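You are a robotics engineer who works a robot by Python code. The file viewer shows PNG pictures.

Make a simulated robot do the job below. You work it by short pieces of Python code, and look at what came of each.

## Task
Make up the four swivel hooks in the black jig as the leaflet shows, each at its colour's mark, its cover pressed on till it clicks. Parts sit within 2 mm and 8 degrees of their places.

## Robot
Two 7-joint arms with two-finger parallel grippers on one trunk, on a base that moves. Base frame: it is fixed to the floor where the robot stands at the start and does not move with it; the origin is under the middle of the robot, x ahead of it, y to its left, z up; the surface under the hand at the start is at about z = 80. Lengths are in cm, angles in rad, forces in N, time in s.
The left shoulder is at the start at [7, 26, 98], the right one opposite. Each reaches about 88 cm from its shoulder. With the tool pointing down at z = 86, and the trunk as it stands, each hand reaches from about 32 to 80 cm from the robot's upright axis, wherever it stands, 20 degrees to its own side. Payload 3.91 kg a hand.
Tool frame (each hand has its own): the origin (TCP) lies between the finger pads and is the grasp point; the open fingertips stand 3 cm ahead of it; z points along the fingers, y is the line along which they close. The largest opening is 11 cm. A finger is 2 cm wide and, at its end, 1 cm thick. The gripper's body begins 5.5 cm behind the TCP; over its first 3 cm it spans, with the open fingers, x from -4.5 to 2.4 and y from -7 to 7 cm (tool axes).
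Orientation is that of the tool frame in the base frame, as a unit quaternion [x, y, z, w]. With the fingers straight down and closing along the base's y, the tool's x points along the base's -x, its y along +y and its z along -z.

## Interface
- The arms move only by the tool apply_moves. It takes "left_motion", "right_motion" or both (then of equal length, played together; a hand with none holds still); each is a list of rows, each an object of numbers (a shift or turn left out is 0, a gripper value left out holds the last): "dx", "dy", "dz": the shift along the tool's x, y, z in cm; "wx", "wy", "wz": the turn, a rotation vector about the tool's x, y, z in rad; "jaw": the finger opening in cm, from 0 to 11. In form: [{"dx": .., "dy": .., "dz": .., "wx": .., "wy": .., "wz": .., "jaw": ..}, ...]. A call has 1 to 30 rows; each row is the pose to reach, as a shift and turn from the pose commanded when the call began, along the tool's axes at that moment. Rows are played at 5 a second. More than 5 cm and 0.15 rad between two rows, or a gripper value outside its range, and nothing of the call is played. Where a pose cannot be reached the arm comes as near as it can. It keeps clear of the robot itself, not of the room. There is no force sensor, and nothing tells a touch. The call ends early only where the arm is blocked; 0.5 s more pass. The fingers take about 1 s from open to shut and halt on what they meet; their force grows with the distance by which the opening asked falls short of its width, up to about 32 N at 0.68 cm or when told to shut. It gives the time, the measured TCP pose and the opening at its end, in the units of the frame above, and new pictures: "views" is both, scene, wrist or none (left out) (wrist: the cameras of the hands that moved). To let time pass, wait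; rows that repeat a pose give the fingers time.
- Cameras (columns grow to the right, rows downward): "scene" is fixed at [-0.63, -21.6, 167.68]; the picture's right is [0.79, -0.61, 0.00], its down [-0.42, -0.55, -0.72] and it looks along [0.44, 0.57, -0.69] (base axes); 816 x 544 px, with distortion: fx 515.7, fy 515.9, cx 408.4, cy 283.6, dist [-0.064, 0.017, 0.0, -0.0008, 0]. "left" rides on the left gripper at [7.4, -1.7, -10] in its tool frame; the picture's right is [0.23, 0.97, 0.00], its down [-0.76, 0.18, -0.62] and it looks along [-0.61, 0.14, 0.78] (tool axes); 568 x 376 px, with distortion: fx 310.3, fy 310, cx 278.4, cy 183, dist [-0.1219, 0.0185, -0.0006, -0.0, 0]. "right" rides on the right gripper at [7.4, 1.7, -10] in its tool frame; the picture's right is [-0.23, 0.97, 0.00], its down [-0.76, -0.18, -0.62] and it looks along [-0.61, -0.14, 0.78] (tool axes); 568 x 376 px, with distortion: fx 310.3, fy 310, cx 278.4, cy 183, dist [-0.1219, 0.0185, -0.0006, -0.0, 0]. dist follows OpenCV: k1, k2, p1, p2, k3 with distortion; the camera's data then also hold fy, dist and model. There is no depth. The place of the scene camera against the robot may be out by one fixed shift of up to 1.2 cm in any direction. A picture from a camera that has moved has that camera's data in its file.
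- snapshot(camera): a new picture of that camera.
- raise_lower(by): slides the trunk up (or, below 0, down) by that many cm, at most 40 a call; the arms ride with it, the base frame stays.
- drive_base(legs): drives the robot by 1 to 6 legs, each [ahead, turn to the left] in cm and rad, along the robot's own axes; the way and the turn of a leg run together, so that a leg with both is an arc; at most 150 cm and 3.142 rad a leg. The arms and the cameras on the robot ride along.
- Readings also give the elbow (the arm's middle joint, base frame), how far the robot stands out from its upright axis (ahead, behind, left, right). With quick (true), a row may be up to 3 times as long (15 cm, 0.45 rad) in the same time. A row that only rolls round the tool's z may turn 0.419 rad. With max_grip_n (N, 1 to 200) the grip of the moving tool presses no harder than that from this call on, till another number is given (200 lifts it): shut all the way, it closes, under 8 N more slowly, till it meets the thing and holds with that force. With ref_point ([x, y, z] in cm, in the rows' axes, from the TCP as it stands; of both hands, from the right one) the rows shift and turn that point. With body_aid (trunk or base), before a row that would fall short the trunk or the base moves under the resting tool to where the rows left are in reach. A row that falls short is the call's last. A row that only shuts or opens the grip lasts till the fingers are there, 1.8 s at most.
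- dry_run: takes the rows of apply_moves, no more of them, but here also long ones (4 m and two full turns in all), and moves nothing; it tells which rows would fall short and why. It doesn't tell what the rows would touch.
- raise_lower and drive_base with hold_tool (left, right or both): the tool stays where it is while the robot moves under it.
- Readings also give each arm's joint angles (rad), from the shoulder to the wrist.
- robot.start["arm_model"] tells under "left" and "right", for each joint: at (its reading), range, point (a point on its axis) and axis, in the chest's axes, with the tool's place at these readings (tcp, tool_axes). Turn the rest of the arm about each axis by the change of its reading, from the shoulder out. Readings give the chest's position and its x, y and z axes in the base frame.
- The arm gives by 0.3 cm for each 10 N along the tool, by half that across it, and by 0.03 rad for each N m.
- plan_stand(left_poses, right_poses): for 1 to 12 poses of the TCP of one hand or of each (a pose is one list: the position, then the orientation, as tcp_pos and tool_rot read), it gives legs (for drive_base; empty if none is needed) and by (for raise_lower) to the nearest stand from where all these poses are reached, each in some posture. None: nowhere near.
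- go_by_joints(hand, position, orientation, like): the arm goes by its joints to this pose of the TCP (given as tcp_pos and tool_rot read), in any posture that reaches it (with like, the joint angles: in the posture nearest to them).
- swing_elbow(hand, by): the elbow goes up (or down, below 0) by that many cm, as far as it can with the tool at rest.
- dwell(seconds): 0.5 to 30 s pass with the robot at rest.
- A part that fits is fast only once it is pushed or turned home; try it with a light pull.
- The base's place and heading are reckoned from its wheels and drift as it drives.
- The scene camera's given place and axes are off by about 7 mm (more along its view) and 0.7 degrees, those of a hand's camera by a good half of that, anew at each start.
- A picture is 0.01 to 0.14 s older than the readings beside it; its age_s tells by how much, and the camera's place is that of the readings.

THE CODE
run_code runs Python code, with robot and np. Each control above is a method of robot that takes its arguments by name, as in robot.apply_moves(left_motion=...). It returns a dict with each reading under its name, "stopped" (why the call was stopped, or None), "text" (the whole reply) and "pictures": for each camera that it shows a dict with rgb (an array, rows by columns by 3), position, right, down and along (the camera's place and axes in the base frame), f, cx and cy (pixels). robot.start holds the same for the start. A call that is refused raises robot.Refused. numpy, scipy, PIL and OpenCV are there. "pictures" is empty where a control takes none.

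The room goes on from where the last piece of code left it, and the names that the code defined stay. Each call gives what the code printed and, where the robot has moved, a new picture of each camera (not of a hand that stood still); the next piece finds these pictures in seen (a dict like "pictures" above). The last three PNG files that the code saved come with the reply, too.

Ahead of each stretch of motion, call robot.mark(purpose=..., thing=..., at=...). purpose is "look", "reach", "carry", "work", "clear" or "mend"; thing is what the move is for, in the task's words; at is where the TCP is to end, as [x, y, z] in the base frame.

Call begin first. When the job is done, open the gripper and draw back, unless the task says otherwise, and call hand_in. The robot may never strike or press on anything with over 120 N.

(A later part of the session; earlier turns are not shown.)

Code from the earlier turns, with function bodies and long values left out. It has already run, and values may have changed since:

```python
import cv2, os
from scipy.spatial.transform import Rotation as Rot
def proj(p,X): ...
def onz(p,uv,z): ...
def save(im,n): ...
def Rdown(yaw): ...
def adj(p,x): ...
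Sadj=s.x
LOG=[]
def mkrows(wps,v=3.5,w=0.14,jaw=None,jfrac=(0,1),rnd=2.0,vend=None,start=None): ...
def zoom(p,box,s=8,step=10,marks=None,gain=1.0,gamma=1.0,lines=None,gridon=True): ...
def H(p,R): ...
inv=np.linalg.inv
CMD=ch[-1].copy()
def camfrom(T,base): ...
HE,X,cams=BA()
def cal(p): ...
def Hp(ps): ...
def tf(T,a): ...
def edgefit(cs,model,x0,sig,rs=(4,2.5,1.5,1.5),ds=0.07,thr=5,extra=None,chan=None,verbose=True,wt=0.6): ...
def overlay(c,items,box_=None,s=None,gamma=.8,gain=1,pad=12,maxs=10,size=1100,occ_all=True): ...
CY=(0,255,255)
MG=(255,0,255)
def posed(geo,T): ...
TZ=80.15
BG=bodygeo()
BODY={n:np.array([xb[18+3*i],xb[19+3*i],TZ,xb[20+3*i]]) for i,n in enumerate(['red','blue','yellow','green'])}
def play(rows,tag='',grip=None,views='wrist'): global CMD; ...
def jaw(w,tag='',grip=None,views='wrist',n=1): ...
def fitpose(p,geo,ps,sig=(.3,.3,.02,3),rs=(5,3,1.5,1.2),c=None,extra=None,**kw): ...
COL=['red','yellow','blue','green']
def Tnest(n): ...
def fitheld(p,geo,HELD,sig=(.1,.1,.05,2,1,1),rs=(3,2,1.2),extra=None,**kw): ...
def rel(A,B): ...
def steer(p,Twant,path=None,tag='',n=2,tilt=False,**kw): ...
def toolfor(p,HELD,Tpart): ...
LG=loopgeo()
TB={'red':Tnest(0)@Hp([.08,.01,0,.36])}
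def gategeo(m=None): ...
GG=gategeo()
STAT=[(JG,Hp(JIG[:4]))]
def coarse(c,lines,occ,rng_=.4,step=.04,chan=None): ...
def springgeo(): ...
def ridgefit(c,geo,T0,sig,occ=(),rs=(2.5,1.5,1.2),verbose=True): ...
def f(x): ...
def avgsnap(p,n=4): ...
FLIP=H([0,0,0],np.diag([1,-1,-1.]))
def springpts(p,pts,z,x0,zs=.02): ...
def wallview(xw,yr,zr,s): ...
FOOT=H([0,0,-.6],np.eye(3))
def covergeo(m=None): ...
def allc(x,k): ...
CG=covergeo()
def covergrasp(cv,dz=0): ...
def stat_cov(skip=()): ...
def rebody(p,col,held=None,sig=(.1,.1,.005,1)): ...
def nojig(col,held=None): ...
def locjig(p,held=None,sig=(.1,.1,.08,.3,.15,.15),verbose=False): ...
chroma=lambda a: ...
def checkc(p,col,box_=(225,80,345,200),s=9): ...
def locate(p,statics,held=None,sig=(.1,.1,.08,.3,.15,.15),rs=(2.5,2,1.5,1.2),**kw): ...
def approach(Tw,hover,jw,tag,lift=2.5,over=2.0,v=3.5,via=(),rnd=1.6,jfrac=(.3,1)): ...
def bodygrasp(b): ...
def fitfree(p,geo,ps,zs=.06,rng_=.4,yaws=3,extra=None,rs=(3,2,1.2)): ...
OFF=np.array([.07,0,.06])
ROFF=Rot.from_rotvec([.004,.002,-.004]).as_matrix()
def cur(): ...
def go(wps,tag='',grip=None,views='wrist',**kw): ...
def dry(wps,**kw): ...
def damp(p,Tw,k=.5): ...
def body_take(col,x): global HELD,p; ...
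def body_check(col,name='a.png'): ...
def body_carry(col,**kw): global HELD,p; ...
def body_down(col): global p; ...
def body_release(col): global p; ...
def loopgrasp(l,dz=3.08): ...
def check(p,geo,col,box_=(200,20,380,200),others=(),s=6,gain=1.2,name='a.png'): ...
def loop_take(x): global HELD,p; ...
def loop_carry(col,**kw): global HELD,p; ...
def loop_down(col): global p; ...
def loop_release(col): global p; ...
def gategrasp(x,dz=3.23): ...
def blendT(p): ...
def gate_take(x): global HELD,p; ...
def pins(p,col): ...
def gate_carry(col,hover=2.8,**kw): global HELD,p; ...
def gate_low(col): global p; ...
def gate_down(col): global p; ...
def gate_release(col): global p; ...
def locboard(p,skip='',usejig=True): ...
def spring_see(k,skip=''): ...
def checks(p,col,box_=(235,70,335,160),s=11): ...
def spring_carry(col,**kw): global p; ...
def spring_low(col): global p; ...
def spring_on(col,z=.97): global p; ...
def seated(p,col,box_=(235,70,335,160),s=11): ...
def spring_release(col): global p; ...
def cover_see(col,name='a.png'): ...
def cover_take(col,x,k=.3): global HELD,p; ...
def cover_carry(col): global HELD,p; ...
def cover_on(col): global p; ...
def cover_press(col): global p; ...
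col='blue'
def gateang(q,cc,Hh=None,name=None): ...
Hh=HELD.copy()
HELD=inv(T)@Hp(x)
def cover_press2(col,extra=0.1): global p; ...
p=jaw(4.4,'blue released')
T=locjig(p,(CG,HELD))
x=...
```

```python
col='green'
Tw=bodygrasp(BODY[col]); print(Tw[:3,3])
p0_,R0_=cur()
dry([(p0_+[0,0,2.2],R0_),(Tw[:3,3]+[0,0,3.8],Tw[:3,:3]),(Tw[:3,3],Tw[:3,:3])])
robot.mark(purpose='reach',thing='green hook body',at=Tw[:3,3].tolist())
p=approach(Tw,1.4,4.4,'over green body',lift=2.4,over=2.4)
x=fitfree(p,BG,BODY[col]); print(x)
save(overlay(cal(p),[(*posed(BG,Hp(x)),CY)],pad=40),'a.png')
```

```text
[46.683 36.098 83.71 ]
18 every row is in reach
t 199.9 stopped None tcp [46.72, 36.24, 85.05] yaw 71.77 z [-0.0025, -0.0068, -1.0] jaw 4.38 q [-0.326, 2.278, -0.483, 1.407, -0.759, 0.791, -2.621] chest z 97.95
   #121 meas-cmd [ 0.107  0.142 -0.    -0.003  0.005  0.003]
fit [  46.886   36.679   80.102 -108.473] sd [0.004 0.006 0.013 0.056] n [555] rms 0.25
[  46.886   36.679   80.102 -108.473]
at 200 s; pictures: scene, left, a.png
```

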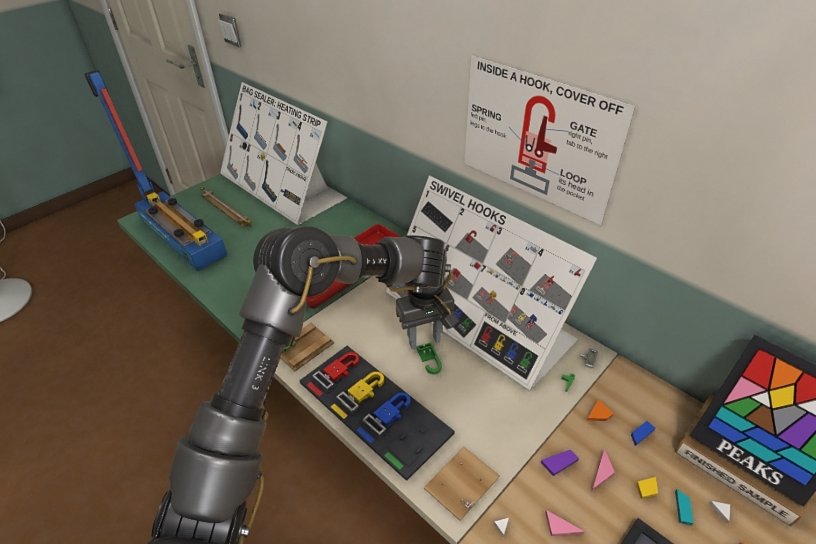

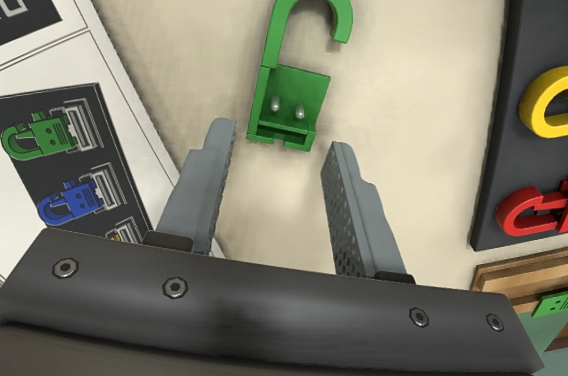

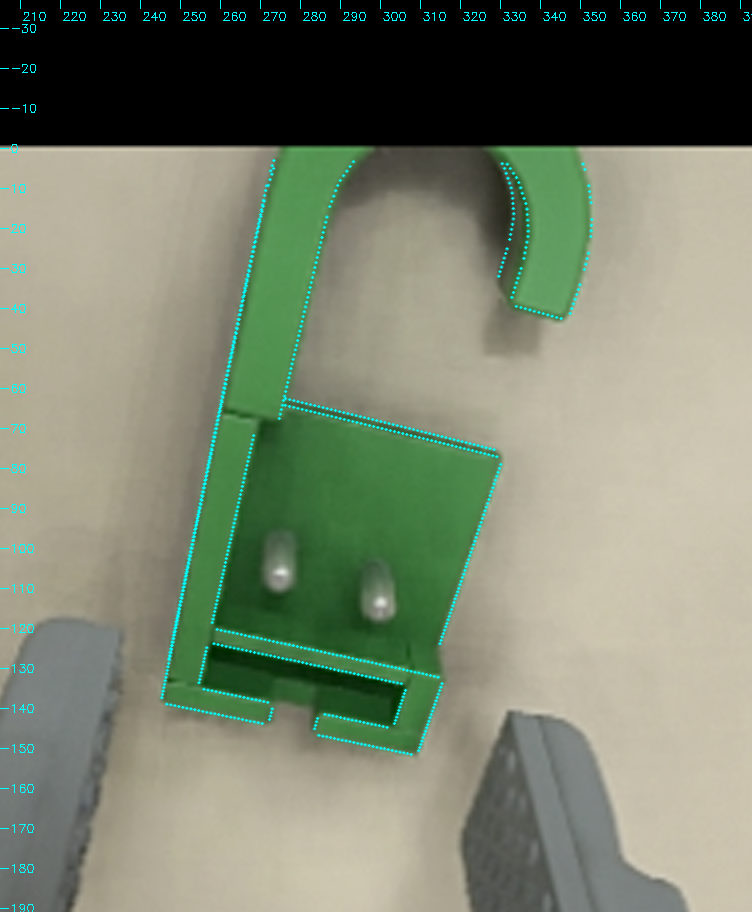

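```python
body_take(col,x); print(p['jaw'])
assert 3.2<p['jaw']<3.45
body_carry(col)
```

```text
t 201.0 stopped None tcp [46.68, 35.94, 83.66] yaw 71.45 z [-0.0037, -0.0051, -1.0] jaw 4.38 q [-0.339, 2.257, -0.475, 1.424, -0.745, 0.757, -2.611] chest z 97.95
   #122 meas-cmd [ 0.085 -0.032 -0.001 -0.001  0.006  0.001]
fit [  46.904   36.62    80.156 -108.294] sd [0.004 0.005 0.01  0.053] n [581] rms 0.27
in tool [-0.737 -0.003  3.5  ]
t 202.0 stopped None tcp [46.68, 35.95, 83.68] yaw 71.36 z [-0.0025, -0.0068, -1.0] jaw 3.33 q [-0.339, 2.258, -0.475, 1.424, -0.744, 0.759, -2.613] chest z 97.95
   #123 meas-cmd [ 0.085 -0.022  0.019 -0.003  0.005 -0.   ]
fit [  46.894   36.588   80.159 -108.464] sd [0.005 0.006 0.011 0.064] n [548] rms 0.28
in tool [-0.729  0.001  3.566]
3.33
t 206.1 stopped None tcp [29.85, 19.3, 85.37] yaw -171.17 z [0.0048, -0.0097, -0.9999] jaw 3.33 q [-0.072, 2.192, 0.005, 2.236, -1.093, 0.422, 0.094] chest z 97.95
   #124 meas-cmd [ 0.045  0.229 -0.084 -0.007  0.004 -0.001]
shift in hand [-0.001 -0.001  0.002  0.063  0.026 -0.102]
body in nest [ 0.081  0.114  0.654  0.243 -0.322  0.185] T-cmd [ 0.058  0.138 -0.092 -0.003  0.006 -0.001]
at 206 s; pictures: scene, left, a.png
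```

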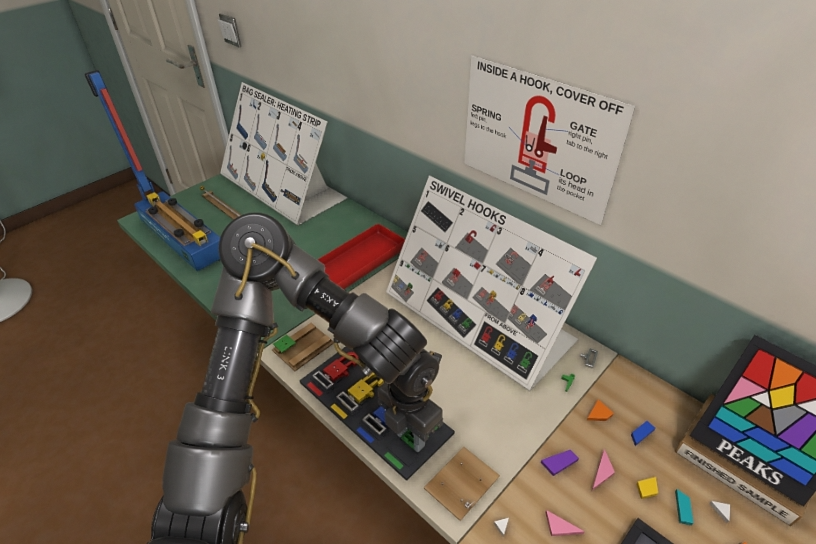

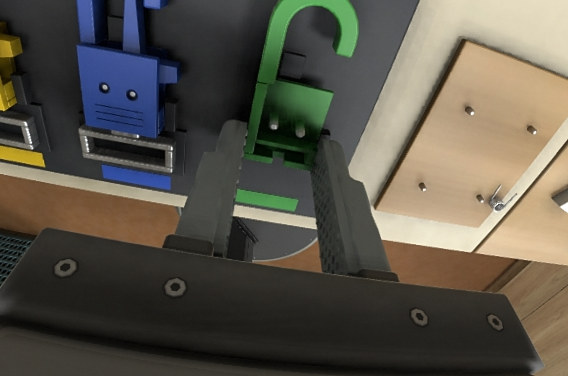

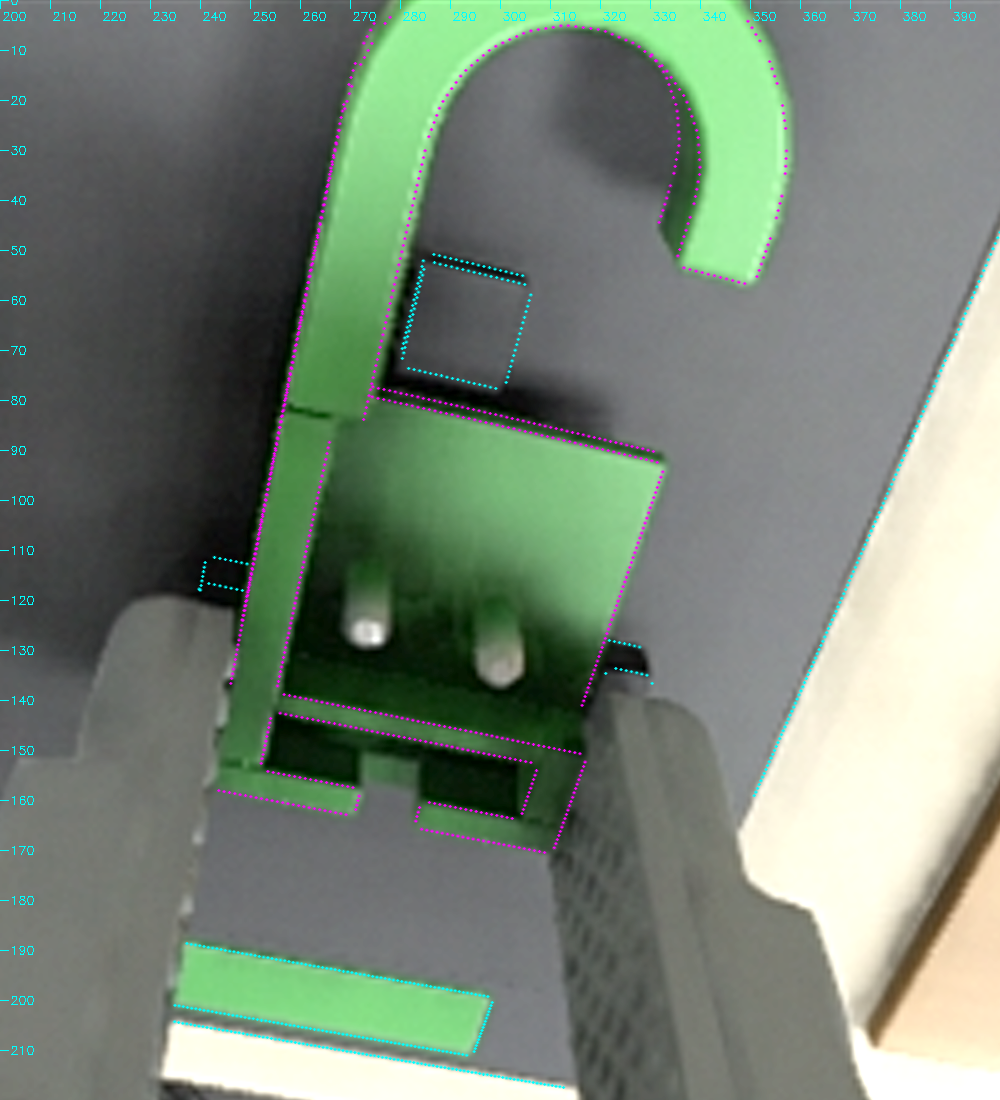

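```python
p=steer(p,damp(p,toolfor(p,HELD,Tnest(3)@H([.09,0,-.02],np.eye(3))),.3),path=[(1,.1),(1,.4),(1,.78),(1,1)],tag='body in'); body_check(col)
```

```text
t 207.1 stopped None tcp [29.9, 19.05, 84.96] yaw -171.05 z [0.0124, -0.005, -0.9999] jaw 3.33 q [-0.089, 2.189, 0.01, 2.239, -1.086, 0.405, 0.103] chest z 97.96
   #125 meas-cmd [ 0.068  0.05   0.18  -0.002 -0.003  0.005]
body in nest [ 0.083 -0.027  0.213  0.252 -0.249 -0.037] T-cmd [ 0.041  0.063  0.144 -0.001  0.002  0.004]
at 207 s; pictures: scene, left, a.png
```

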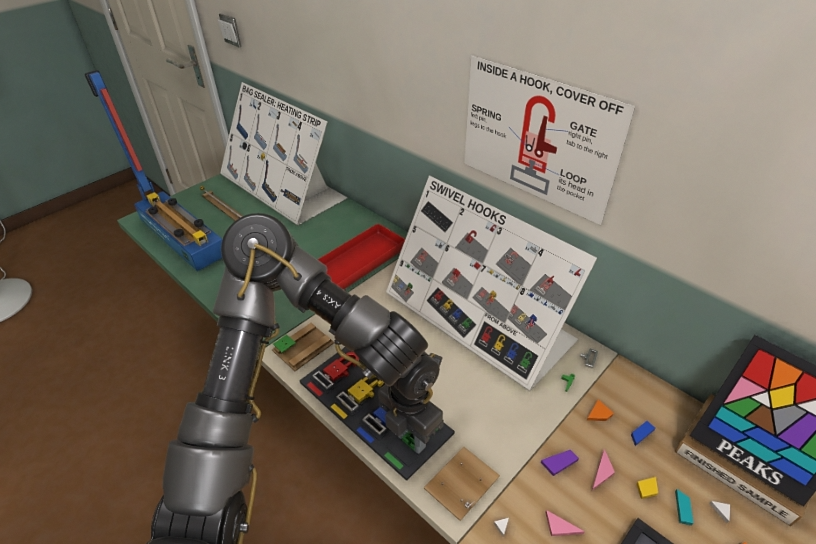

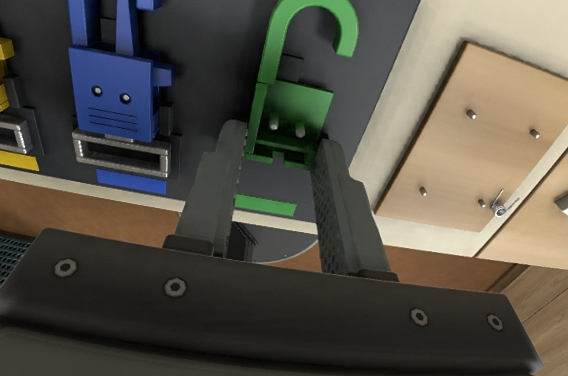

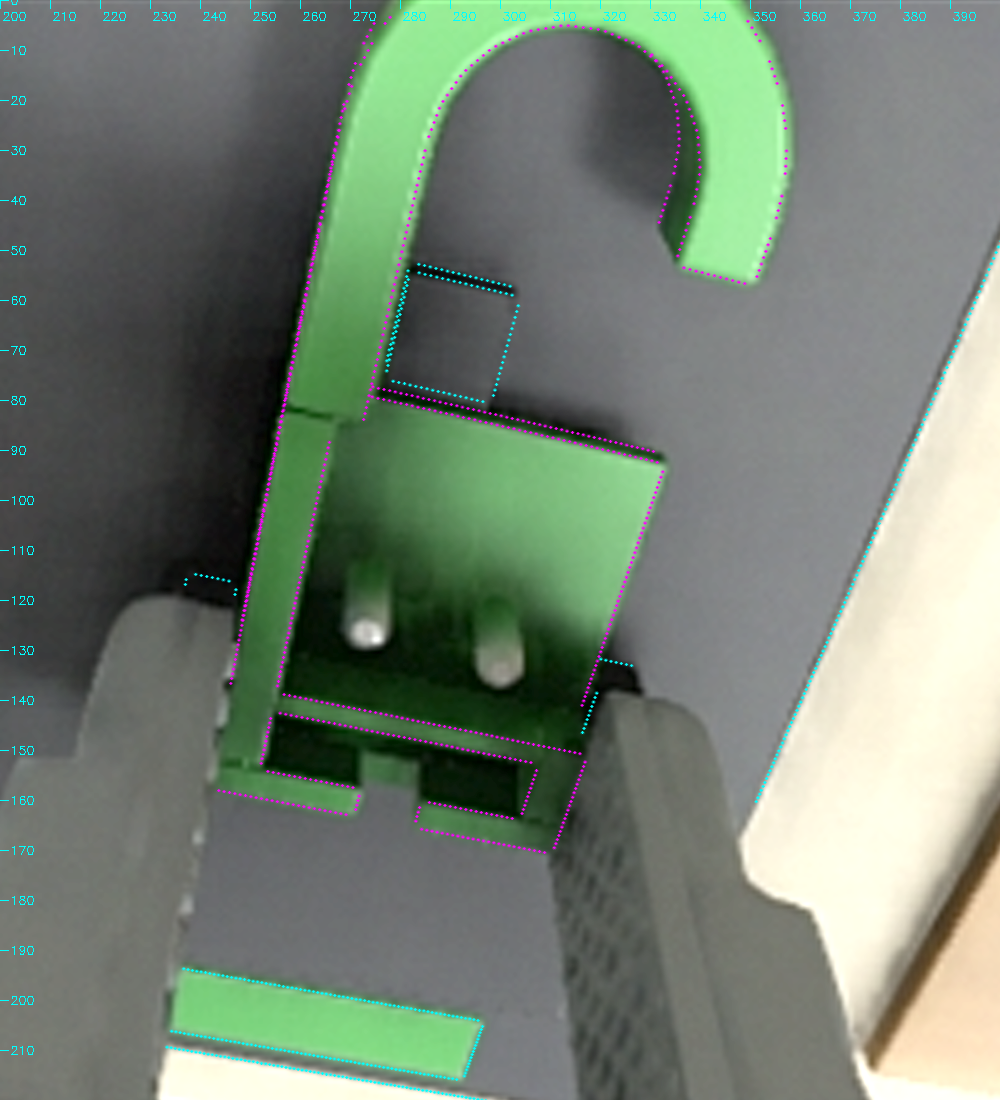

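```python
p=steer(p,toolfor(p,HELD,Tnest(3)@H([.09,0.02,.02],np.eye(3))),path=[(1,.4),(1,1)],tag='body in'); body_check(col)
```

```text
t 207.8 stopped None tcp [29.79, 19.09, 84.82] yaw -171.39 z [0.0163, -0.0028, -0.9999] jaw 3.35 q [-0.094, 2.187, 0.01, 2.244, -1.084, 0.393, 0.099] chest z 97.95
   #126 meas-cmd [-0.043  0.044  0.233  0.    -0.007  0.003]
body in nest [ 0.041 -0.018 -0.047 -0.237 -0.142 -0.196] T-cmd [-0.01   0.007  0.079  0.001 -0.    -0.001]
at 208 s; pictures: scene, a.png
```

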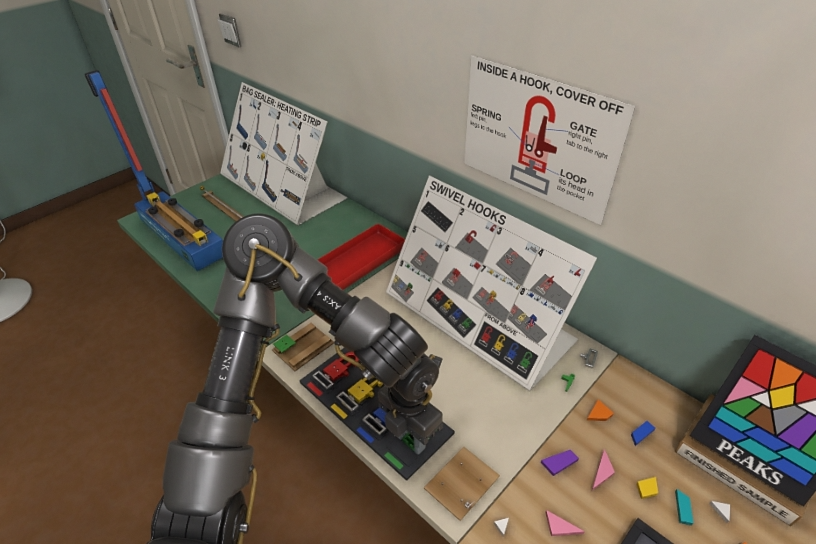

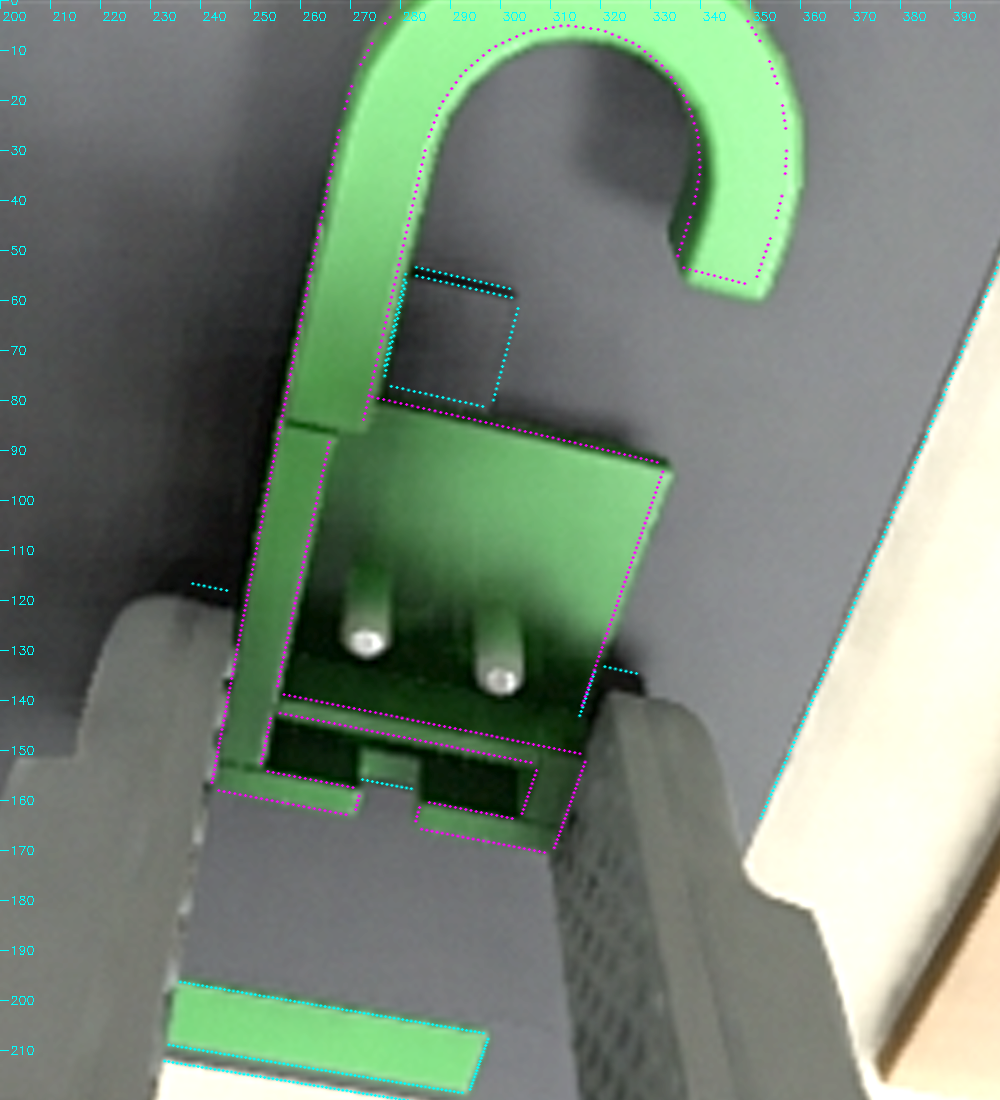

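```python
H2=fitheld(p,BG,HELD,sig=(.1,.1,.1,2,2,5),rs=(4,3,2,1.2),verbose=True); print(rel(HELD,H2))
T=locjig(p,(BG,H2)); print('body in nest',rel(Tnest(3),T@H2))
Tb=inv(Tnest(3))@T@H2
print('shank inner edge',tf(Tb,np.array([[3.79,1.037,0],[5.2,1.037,0],[3.79,0,0],[0,1.69,0],[0,-1.69,0],[1.2,1.69,0]])))
for g,Tg in STAT[-1:]:
    pass
print(len(STAT)); 
for g,Tg in STAT:
    for l in g[0]:
        L=tf(inv(Tnest(3))@Tg,l)
        if np.abs(L[:,1]).max()<3.2 and L[:,0].min()>-1: print(np.round(L,2).tolist())
save(overlay(cal(p),[(*posed(BG,T@H2),MG)],pad=25),'a.png')
```

```text
fit [ 0.108  0.002  0.04   0.063  0.47  -4.633] sd [0.008 0.005 0.01  0.066 0.179 0.217] n [565] rms 0.26
[ 0.108  0.002  0.04   0.044  0.471 -4.633]
body in nest [ 0.149 -0.016 -0.007 -0.183  0.328 -4.828]
shank inner edge [[ 3.928  1.009  0.318]
 [ 5.333  1.005  0.437]
 [ 3.926 -0.028  0.312]
 [ 0.154  1.674  0.003]
 [ 0.144 -1.706 -0.017]
 [ 1.349  1.67   0.104]]
1
[[-0.0, -1.78, 0.57], [1.63, -1.78, 0.57], [1.63, -2.26, 0.57], [-0.0, -2.26, 0.57]]
[[-0.0, -1.78, 0.0], [1.63, -1.78, 0.0], [1.63, -2.26, 0.0], [-0.0, -2.26, 0.0]]
[[-0.0, 1.78, 0.57], [1.63, 1.78, 0.57], [1.63, 2.26, 0.57], [-0.0, 2.26, 0.57]]
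[[-0.0, 1.78, 0.0], [1.63, 1.78, 0.0], [1.63, 2.26, 0.0], [-0.0, 2.26, 0.0]]
[[-0.0, -1.78, 0.0], [-0.0, 1.78, 0.0]]
[[-0.0, -1.78, 0.27], [-0.0, 1.78, 0.27]]
[[3.98, -0.09, 0.0], [4.93, -0.09, 0.0], [4.93, 0.87, 0.0], [3.98, 0.87, 0.0], [3.98, -0.09, 0.0]]
[[3.98, -0.09, 0.27], [4.93, -0.09, 0.27], [4.93, 0.87, 0.27], [3.98, 0.87, 0.27], [3.98, -0.09, 0.27]]
at 208 s; pictures: a.png
```

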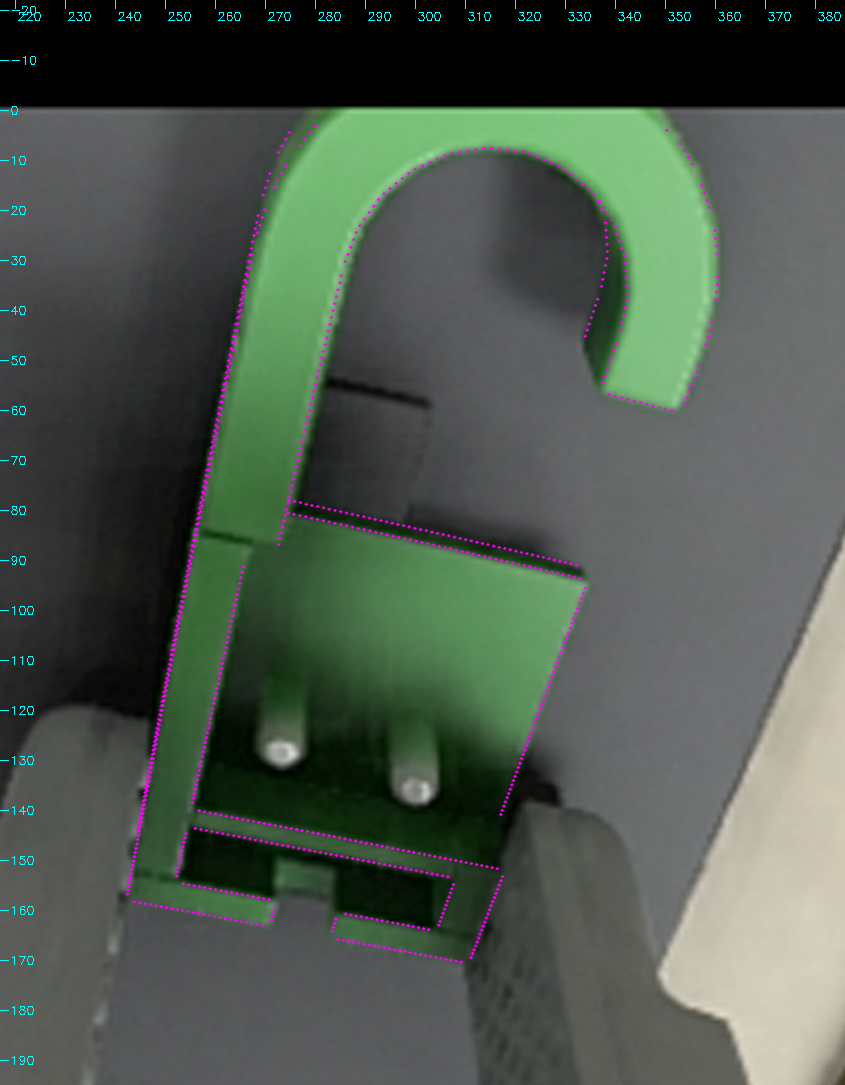

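```python
HELD=H2
dw=Tnest(3)[:3,:3]@np.array([-.10,.06,.06]); d=T[:3,:3].T@dw
p=play([dict(dz=-.1),dict(dx=float(d[0]),dy=float(d[1]),dz=float(d[2]),wz=-.004)],'body eased')
H2=fitheld(p,BG,HELD,sig=(.1,.1,.1,2,2,5),rs=(4,3,2,1.2),verbose=True); HELD=H2
T=locjig(p,(BG,H2)); print('body in nest',rel(Tnest(3),T@H2))
```

```text
t 208.5 stopped None tcp [29.74, 19.14, 84.83] yaw -171.62 z [0.0124, -0.0051, -0.9999] jaw 3.35 q [-0.086, 2.185, 0.007, 2.248, -1.086, 0.396, 0.096] chest z 97.95
   #127 meas-cmd [ 0.015  0.051  0.183 -0.002 -0.003 -0.005]
fit [ 0.002 -0.003 -0.003  0.061  0.064 -0.191] sd [0.008 0.005 0.009 0.067 0.181 0.212] n [569] rms 0.26
body in nest [ 0.11   0.029  0.005 -0.166  0.259 -4.922]
at 209 s; pictures: scene
```

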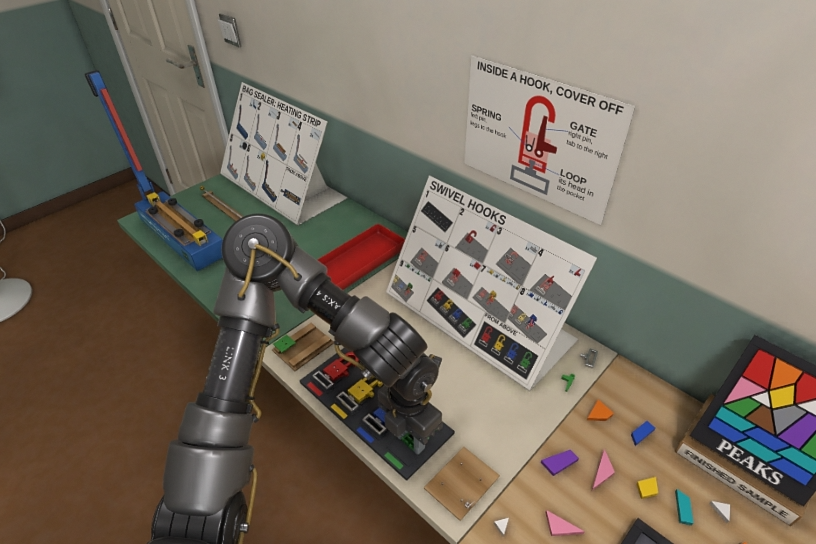

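```python
robot.mark(purpose='clear',thing='green hook body',at=(cur()[0]+[0,0,3]).tolist())
p=play([dict(dx=-.04,wz=-.005),dict(dx=-.04,wz=-.005,jaw=4.3)],'body released'); avgsnap(p,2)
T=locjig(p,(BG,HELD))
for p0 in (0,-4):
    x=edgefit([cal(p)],lambda x,k:posed(BG,Tnest(3)@Hp(x)),[.09,0,0,0,0,p0],(.15,.15,.01,2,1,5),rs=(4,3,2,1.2)); print('body in nest',x)
save(overlay(cal(p),[(*posed(BG,Tnest(3)@Hp(x)),MG)],pad=25),'a.png')
```

```text
t 209.2 stopped None tcp [29.73, 19.24, 84.53] yaw -171.05 z [0.0081, -0.0014, -1.0] jaw 4.34 q [-0.091, 2.187, 0.007, 2.246, -1.086, 0.4, 0.106] chest z 97.95
   #128 meas-cmd [ 0.044  0.157 -0.116  0.002  0.001  0.   ]
fit [ 0.034 -0.007 -0.013  0.142  0.274 -0.395] sd [0.007 0.005 0.007 0.069 0.19  0.264] n [558] rms 0.28
body in nest [ 0.034 -0.007 -0.013  0.142  0.274 -0.395]
fit [ 0.035 -0.007 -0.013  0.142  0.284 -0.417] sd [0.007 0.005 0.007 0.069 0.189 0.262] n [558] rms 0.28
body in nest [ 0.035 -0.007 -0.013  0.142  0.284 -0.417]
at 209 s; pictures: scene, left, a.png
```

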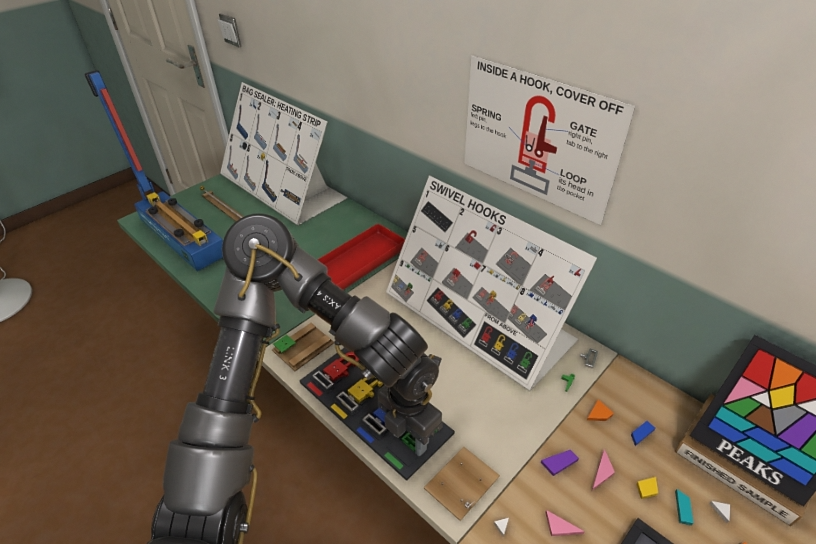

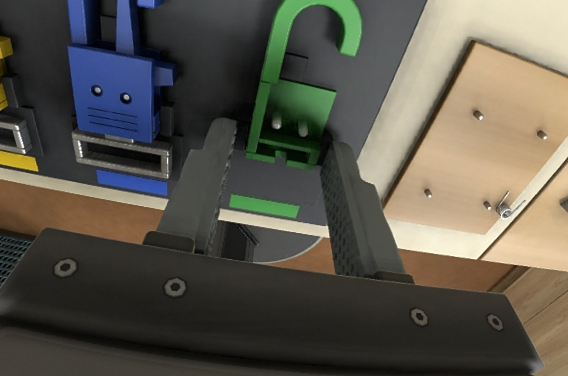

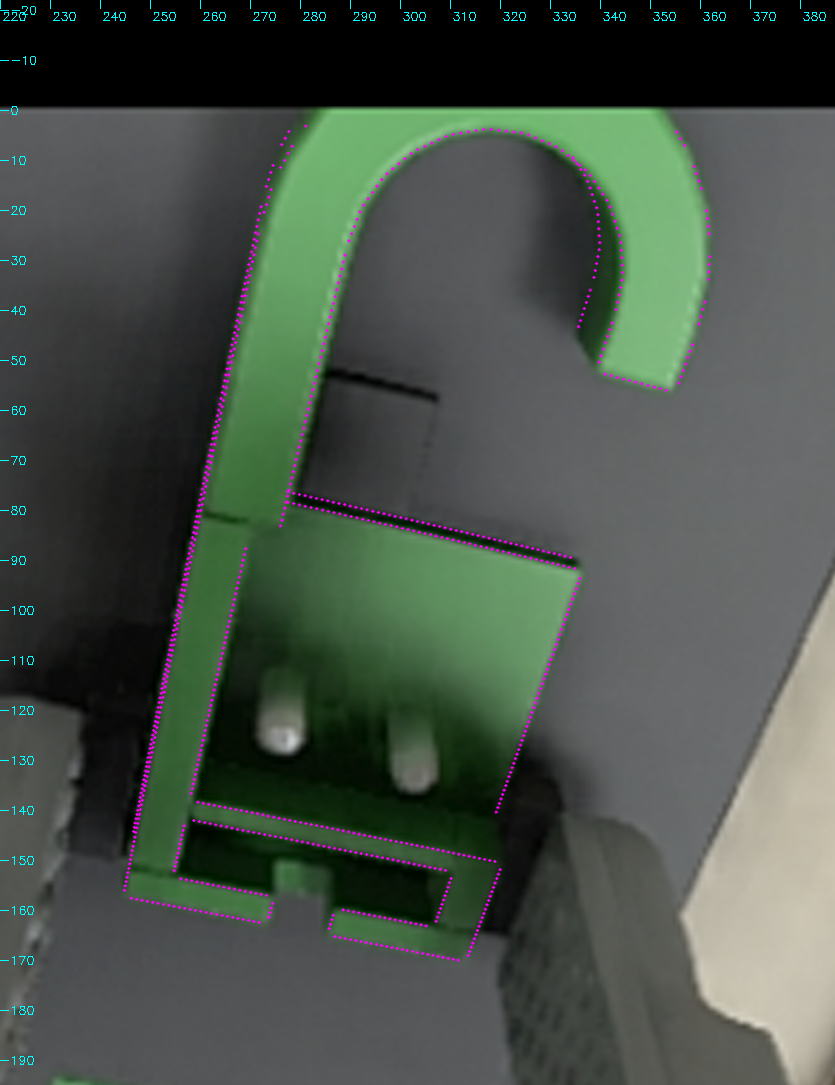

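```python
x=fitpose(p,BG,rel(np.eye(4),Tnest(3)@Hp([.05,0,0,0]))[:4],sig=(.15,.15,.003,2),rs=(3,2,1.2),verbose=False); TB[col]=Hp(x); print('body in nest',rel(Tnest(3),TB[col]))
```

```text
body in nest [ 0.029 -0.007 -0.002  0.091  0.     0.   ]
at 209 s; pictures: none, as the robot has not moved
```

```python
ims=[robot.snapshot(camera='scene')['pictures']['scene'] for _ in range(8)]
S=dict(ims[0]); S['rgb']=np.clip(np.mean([q['rgb'].astype(np.float32) for q in ims],0)+.5,0,255).astype(np.uint8)
SC=adj(S,Sadj)
def sl(G,T): return [proj(SC,l) for l in posed(G,T)[0]]
lines=sl(BG,TB['blue'])+sl(LG,Hp([72.5,11.5,TZ,115]))+sl(GG,Hp([65.7,10.6,TZ,-160]))
save(zoom(SC,(520,320,640,430),10),'a.png')
save(zoom(SC,(550,340,610,400),16,lines=lines),'b.png')
save(zoom(SC,(300,340,440,440),9,lines=sl(BG,TB['blue'])+sl(BG,TB['red'])+sl(LG,TB['red']@Hp([-1.47,0,.27,0]))),'c.png')
```

```text
at 209 s; pictures: a.png, b.png, c.png
```

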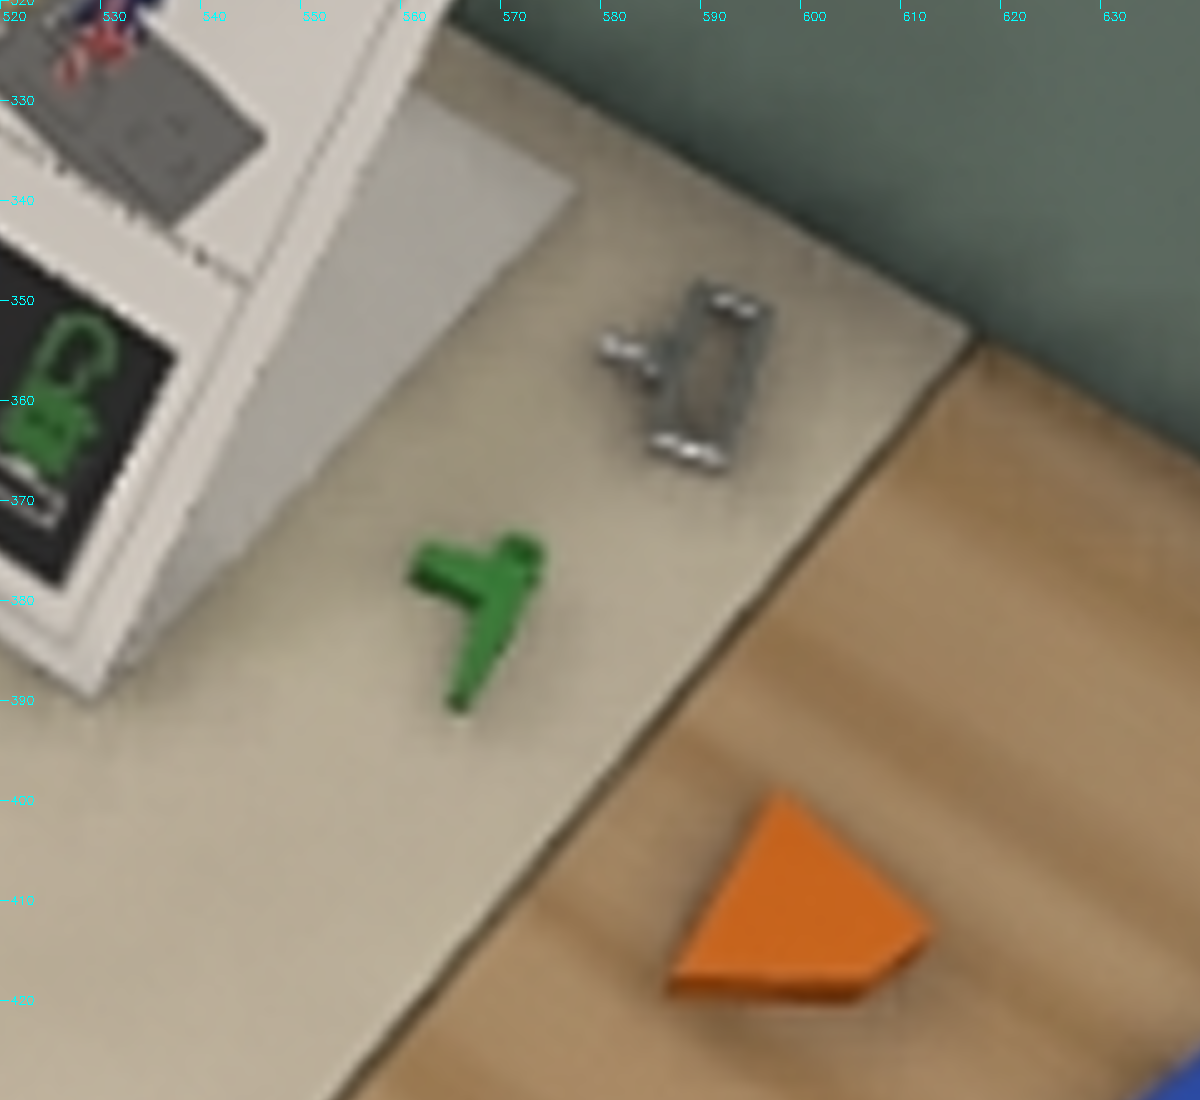

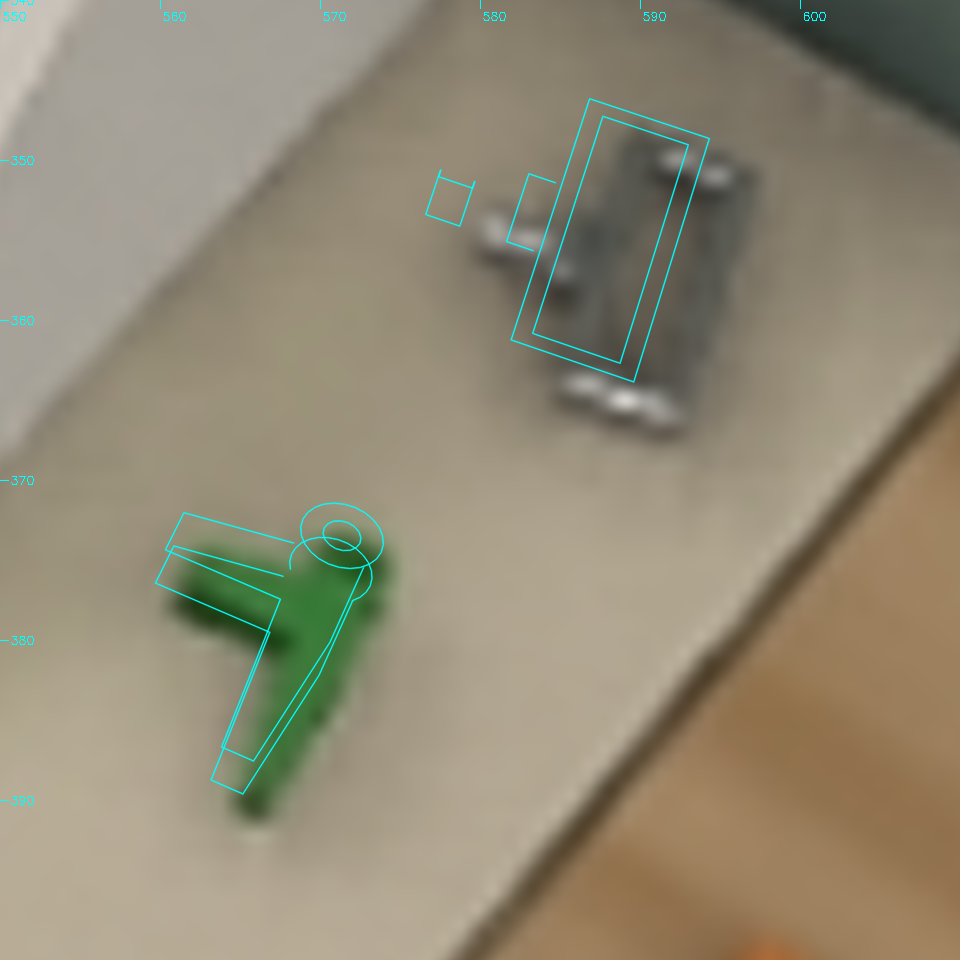

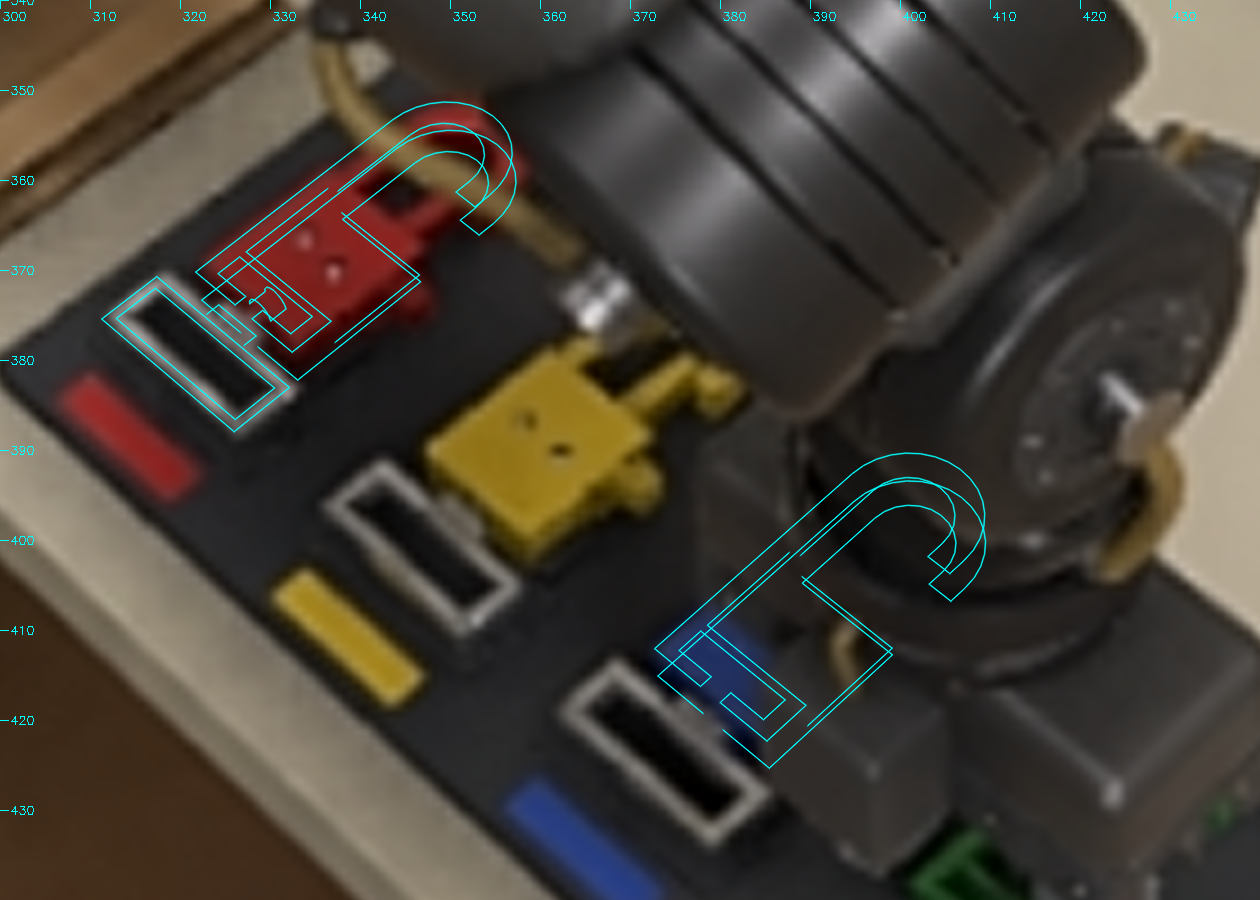

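```python
P=lambda uv,z: onz(SC,np.array(uv,float),z)
lc=np.array([P(u,TZ+.68) for u in [(589.3,348.3),(597,350.6),(592.5,365.5),(585,363.2)]]).reshape(4,3); print(lc,lc.mean(0))
d=(lc[0]+lc[1]-lc[2]-lc[3]); print('long axis',np.degrees(np.arctan2(d[1],d[0])),np.linalg.norm(d)/2)
gr=P((572.3,375.3),TZ+.7).ravel(); gt=P((565.9,389),TZ+.7).ravel(); print(gr,gt,np.degrees(np.arctan2(*(gt-gr)[1::-1])),np.linalg.norm(gt-gr))
print('leaflet corner',P((529,390),TZ),P((577.7,338.6),TZ),'table back',P((617.5,353.3),TZ),P((565,322.5),TZ),'seam',P((553,430),TZ))
print('orange',[P(u,TZ+.6) for u in [(598,398.7),(613.5,413),(605.5,418.5),(587,417.5)]])
c=camfrom(HE,p)
def onplane(c,uv,z):
    return onz(c,np.array(uv,float),z)
for uv in [(45,229),(508,293),(0,283),(545,370),(0,322),(65,267),(495,322)]: print(uv,onplane(c,uv,-5.5),onplane(c,uv,-8.5))
Tt=p['T']
def boxl(x0,x1,y0,y1,z0,z1):
    a=np.array([[x0,y0],[x1,y0],[x1,y1],[x0,y1],[x0,y0]]); L=[np.c_[a,np.full(5,z)] for z in(z0,z1)]
    return L+[np.array([[*q,z0],[*q,z1]]) for q in a[:4]]
lines=[proj(SC,tf(Tt,l)) for l in boxl(-4.5,2.4,-7,7,-5.5,-8.5)]+[(proj(SC,tf(Tt,l)),(255,0,255)) for l in boxl(7.2,7.6,-1.9,-1.5,-9.8,-10.2)+[np.array([[0,0,3],[0,0,-25.]])]]
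save(zoom(SC,(340,320,480,470),7,lines=lines,gamma=.6),'a.png')
save(zoom(p,(0,200,568,376),2,gamma=.5,step=50),'b.png')
```

```text
[[74.18  12.49  80.83 ]
 [74.95  11.016 80.83 ]
 [70.86   9.102 80.83 ]
 [70.127 10.502 80.83 ]] [72.529 10.778 80.83 ]
long axis 25.607680991900356 4.515131322257898
[65.494 10.174 80.85 ] [61.752  8.789 80.85 ] -159.69594845368974 3.989862835925758
leaflet corner [[56.232 13.655 80.15 ]] [[75.047 16.17  80.15 ]] table back [[78.389  7.936 80.15 ]] [[76.712 21.149 80.15 ]] seam [[52.868  4.43  80.15 ]]
orange [array([[64.947,  3.202, 80.75 ]]), array([[64.559, -0.809, 80.75 ]]), array([[62.318, -0.567, 80.75 ]]), array([[59.725,  1.869, 80.75 ]])]
(45, 229) [[ 1.961 -5.72  -5.5  ]] [[ 6.019 -2.936 -8.5  ]]
(508, 293) [[ 2.096  5.96  -5.5  ]] [[ 6.059  0.487 -8.5  ]]
(0, 283) [[-0.97 -7.9  -5.5 ]] [[ 5.161 -3.575 -8.5  ]]
(545, 370) [[-3.392 13.201 -5.5  ]] [[ 4.451  2.609 -8.5  ]]
(0, 322) [[-3.859 -9.041 -5.5  ]] [[ 4.314 -3.909 -8.5  ]]
(65, 267) [[ 0.589 -5.573 -5.5  ]] [[ 5.617 -2.893 -8.5  ]]
(495, 322) [[ 0.556  6.792 -5.5  ]] [[ 5.608  0.73  -8.5  ]]
at 209 s; pictures: a.png, b.png
```

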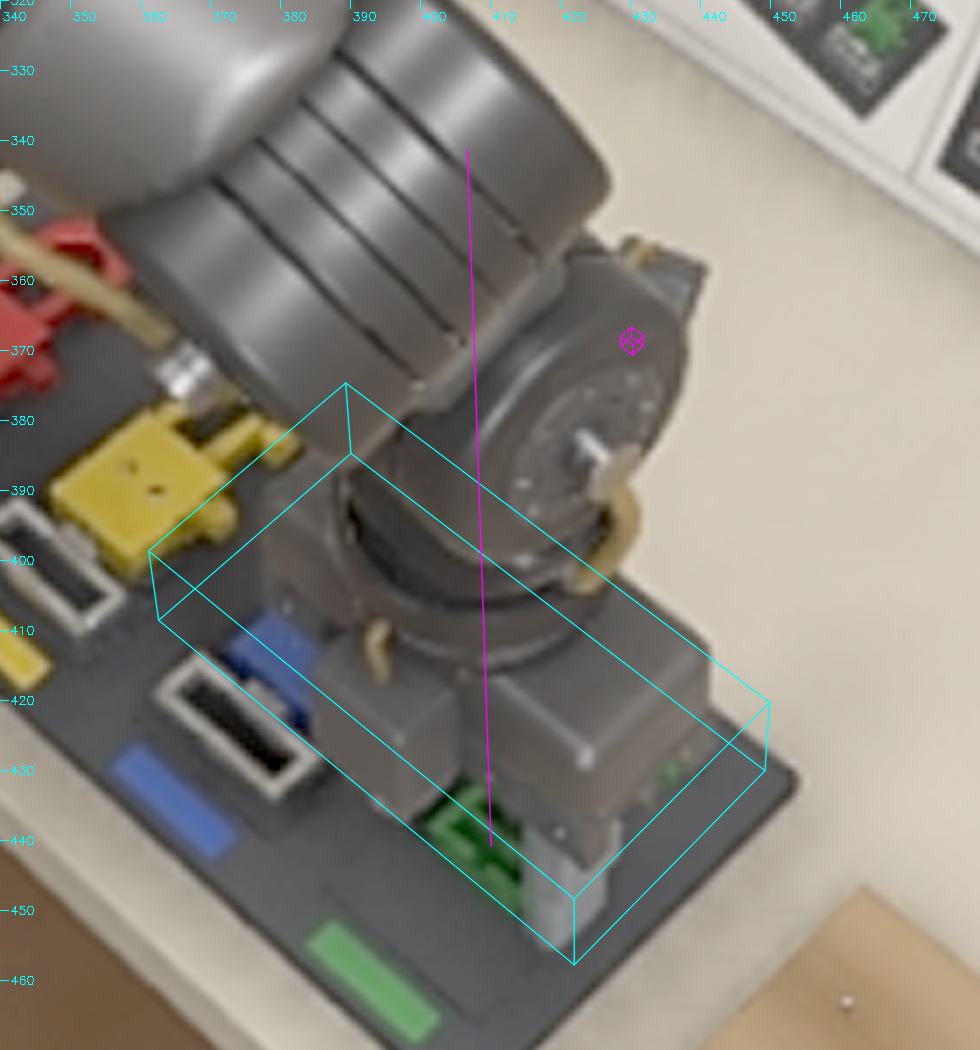

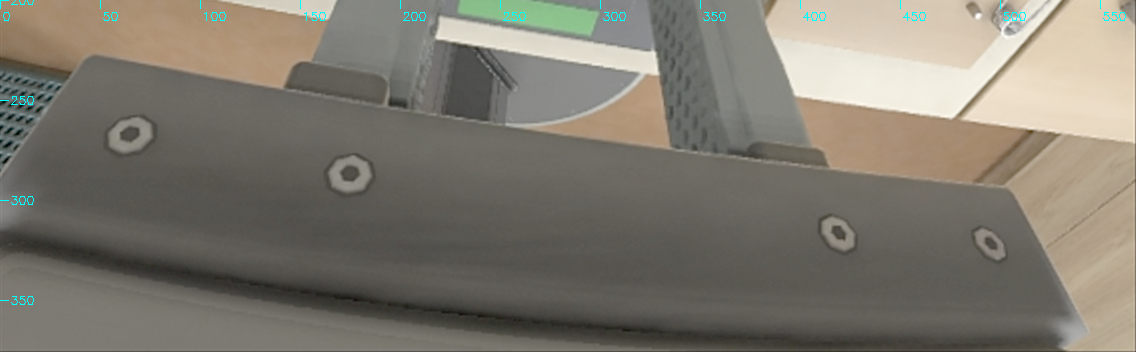

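```python
print(FLIP,FOOT)
save(zoom(LOG[87],(320,130,430,290),7,gamma=.6,gain=1.2),'a.png')
Ry=lambda d:Rot.from_rotvec([0,np.radians(d),0]).as_matrix()
for th in (25,30,35,40,45):
    R=Rdown(-154.4)@Ry(th); tip=np.array([71.0,10.05,80.9]); t=tip-R[:,2]*2.95
    p0_,R0_=cur(); rows=mkrows([(t-OFF,ROFF.T@R)],start=(CMD[:3,3],CMD[:3,:3]))
    print(th,t,robot.dry_run(left_motion=rows)['text'][:400])
```

```text
[[ 1.  0.  0.  0.]
 [ 0. -1.  0.  0.]
 [ 0.  0. -1.  0.]
 [ 0.  0.  0.  1.]] [[ 1.   0.   0.   0. ]
 [ 0.   1.   0.   0. ]
 [ 0.   0.   1.  -0.6]
 [ 0.   0.   0.   1. ]]
25 [69.876  9.511 83.574] left hand would fall short: row 11, 12, 13 (row 11: joint 1, 2 at its end (1 is at the shoulder); short by 1.9 cm and 0.017 rad; no clear posture reaches the last pose from here; it does with the base 10.0 cm ahead and 0.0 to the left; it does with the tool turned by [0.227, -0.471, 0.0] rad about the base axes; with body_aid the robot looks for a place from which the rows are in reach)
30 [69.67   9.413 83.455] left hand would fall short: row 11, 12, 13 (row 11: joint 1, 2 at its end (1 is at the shoulder); short by 0.6 cm and 0.0 rad; another posture of the arm reaches the last pose; with body_aid the robot looks for a place from which the rows are in reach)
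35 [69.474  9.319 83.316] left hand would fall short: row 12, 13 (row 12: joint 1, 2 at its end (1 is at the shoulder); short by 2.8 cm and 0.035 rad; another posture of the arm reaches the last pose; with body_aid the robot looks for a place from which the rows are in reach)
40 [69.29   9.231 83.16 ] left hand would fall short: row 12, 13 (row 12: joint 1, 2 at its end (1 is at the shoulder); short by 1.9 cm and 0.035 rad; another posture of the arm reaches the last pose; with body_aid the robot looks for a place from which the rows are in reach)
45 [69.119  9.149 82.986] left hand would fall short: row 12, 13 (row 12: joint 1, 2 at its end (1 is at the shoulder); short by 1.3 cm and 0.017 rad; another posture of the arm reaches the last pose; with body_aid the robot looks for a place from which the rows are in reach)
at 209 s; pictures: scene, a.png
```

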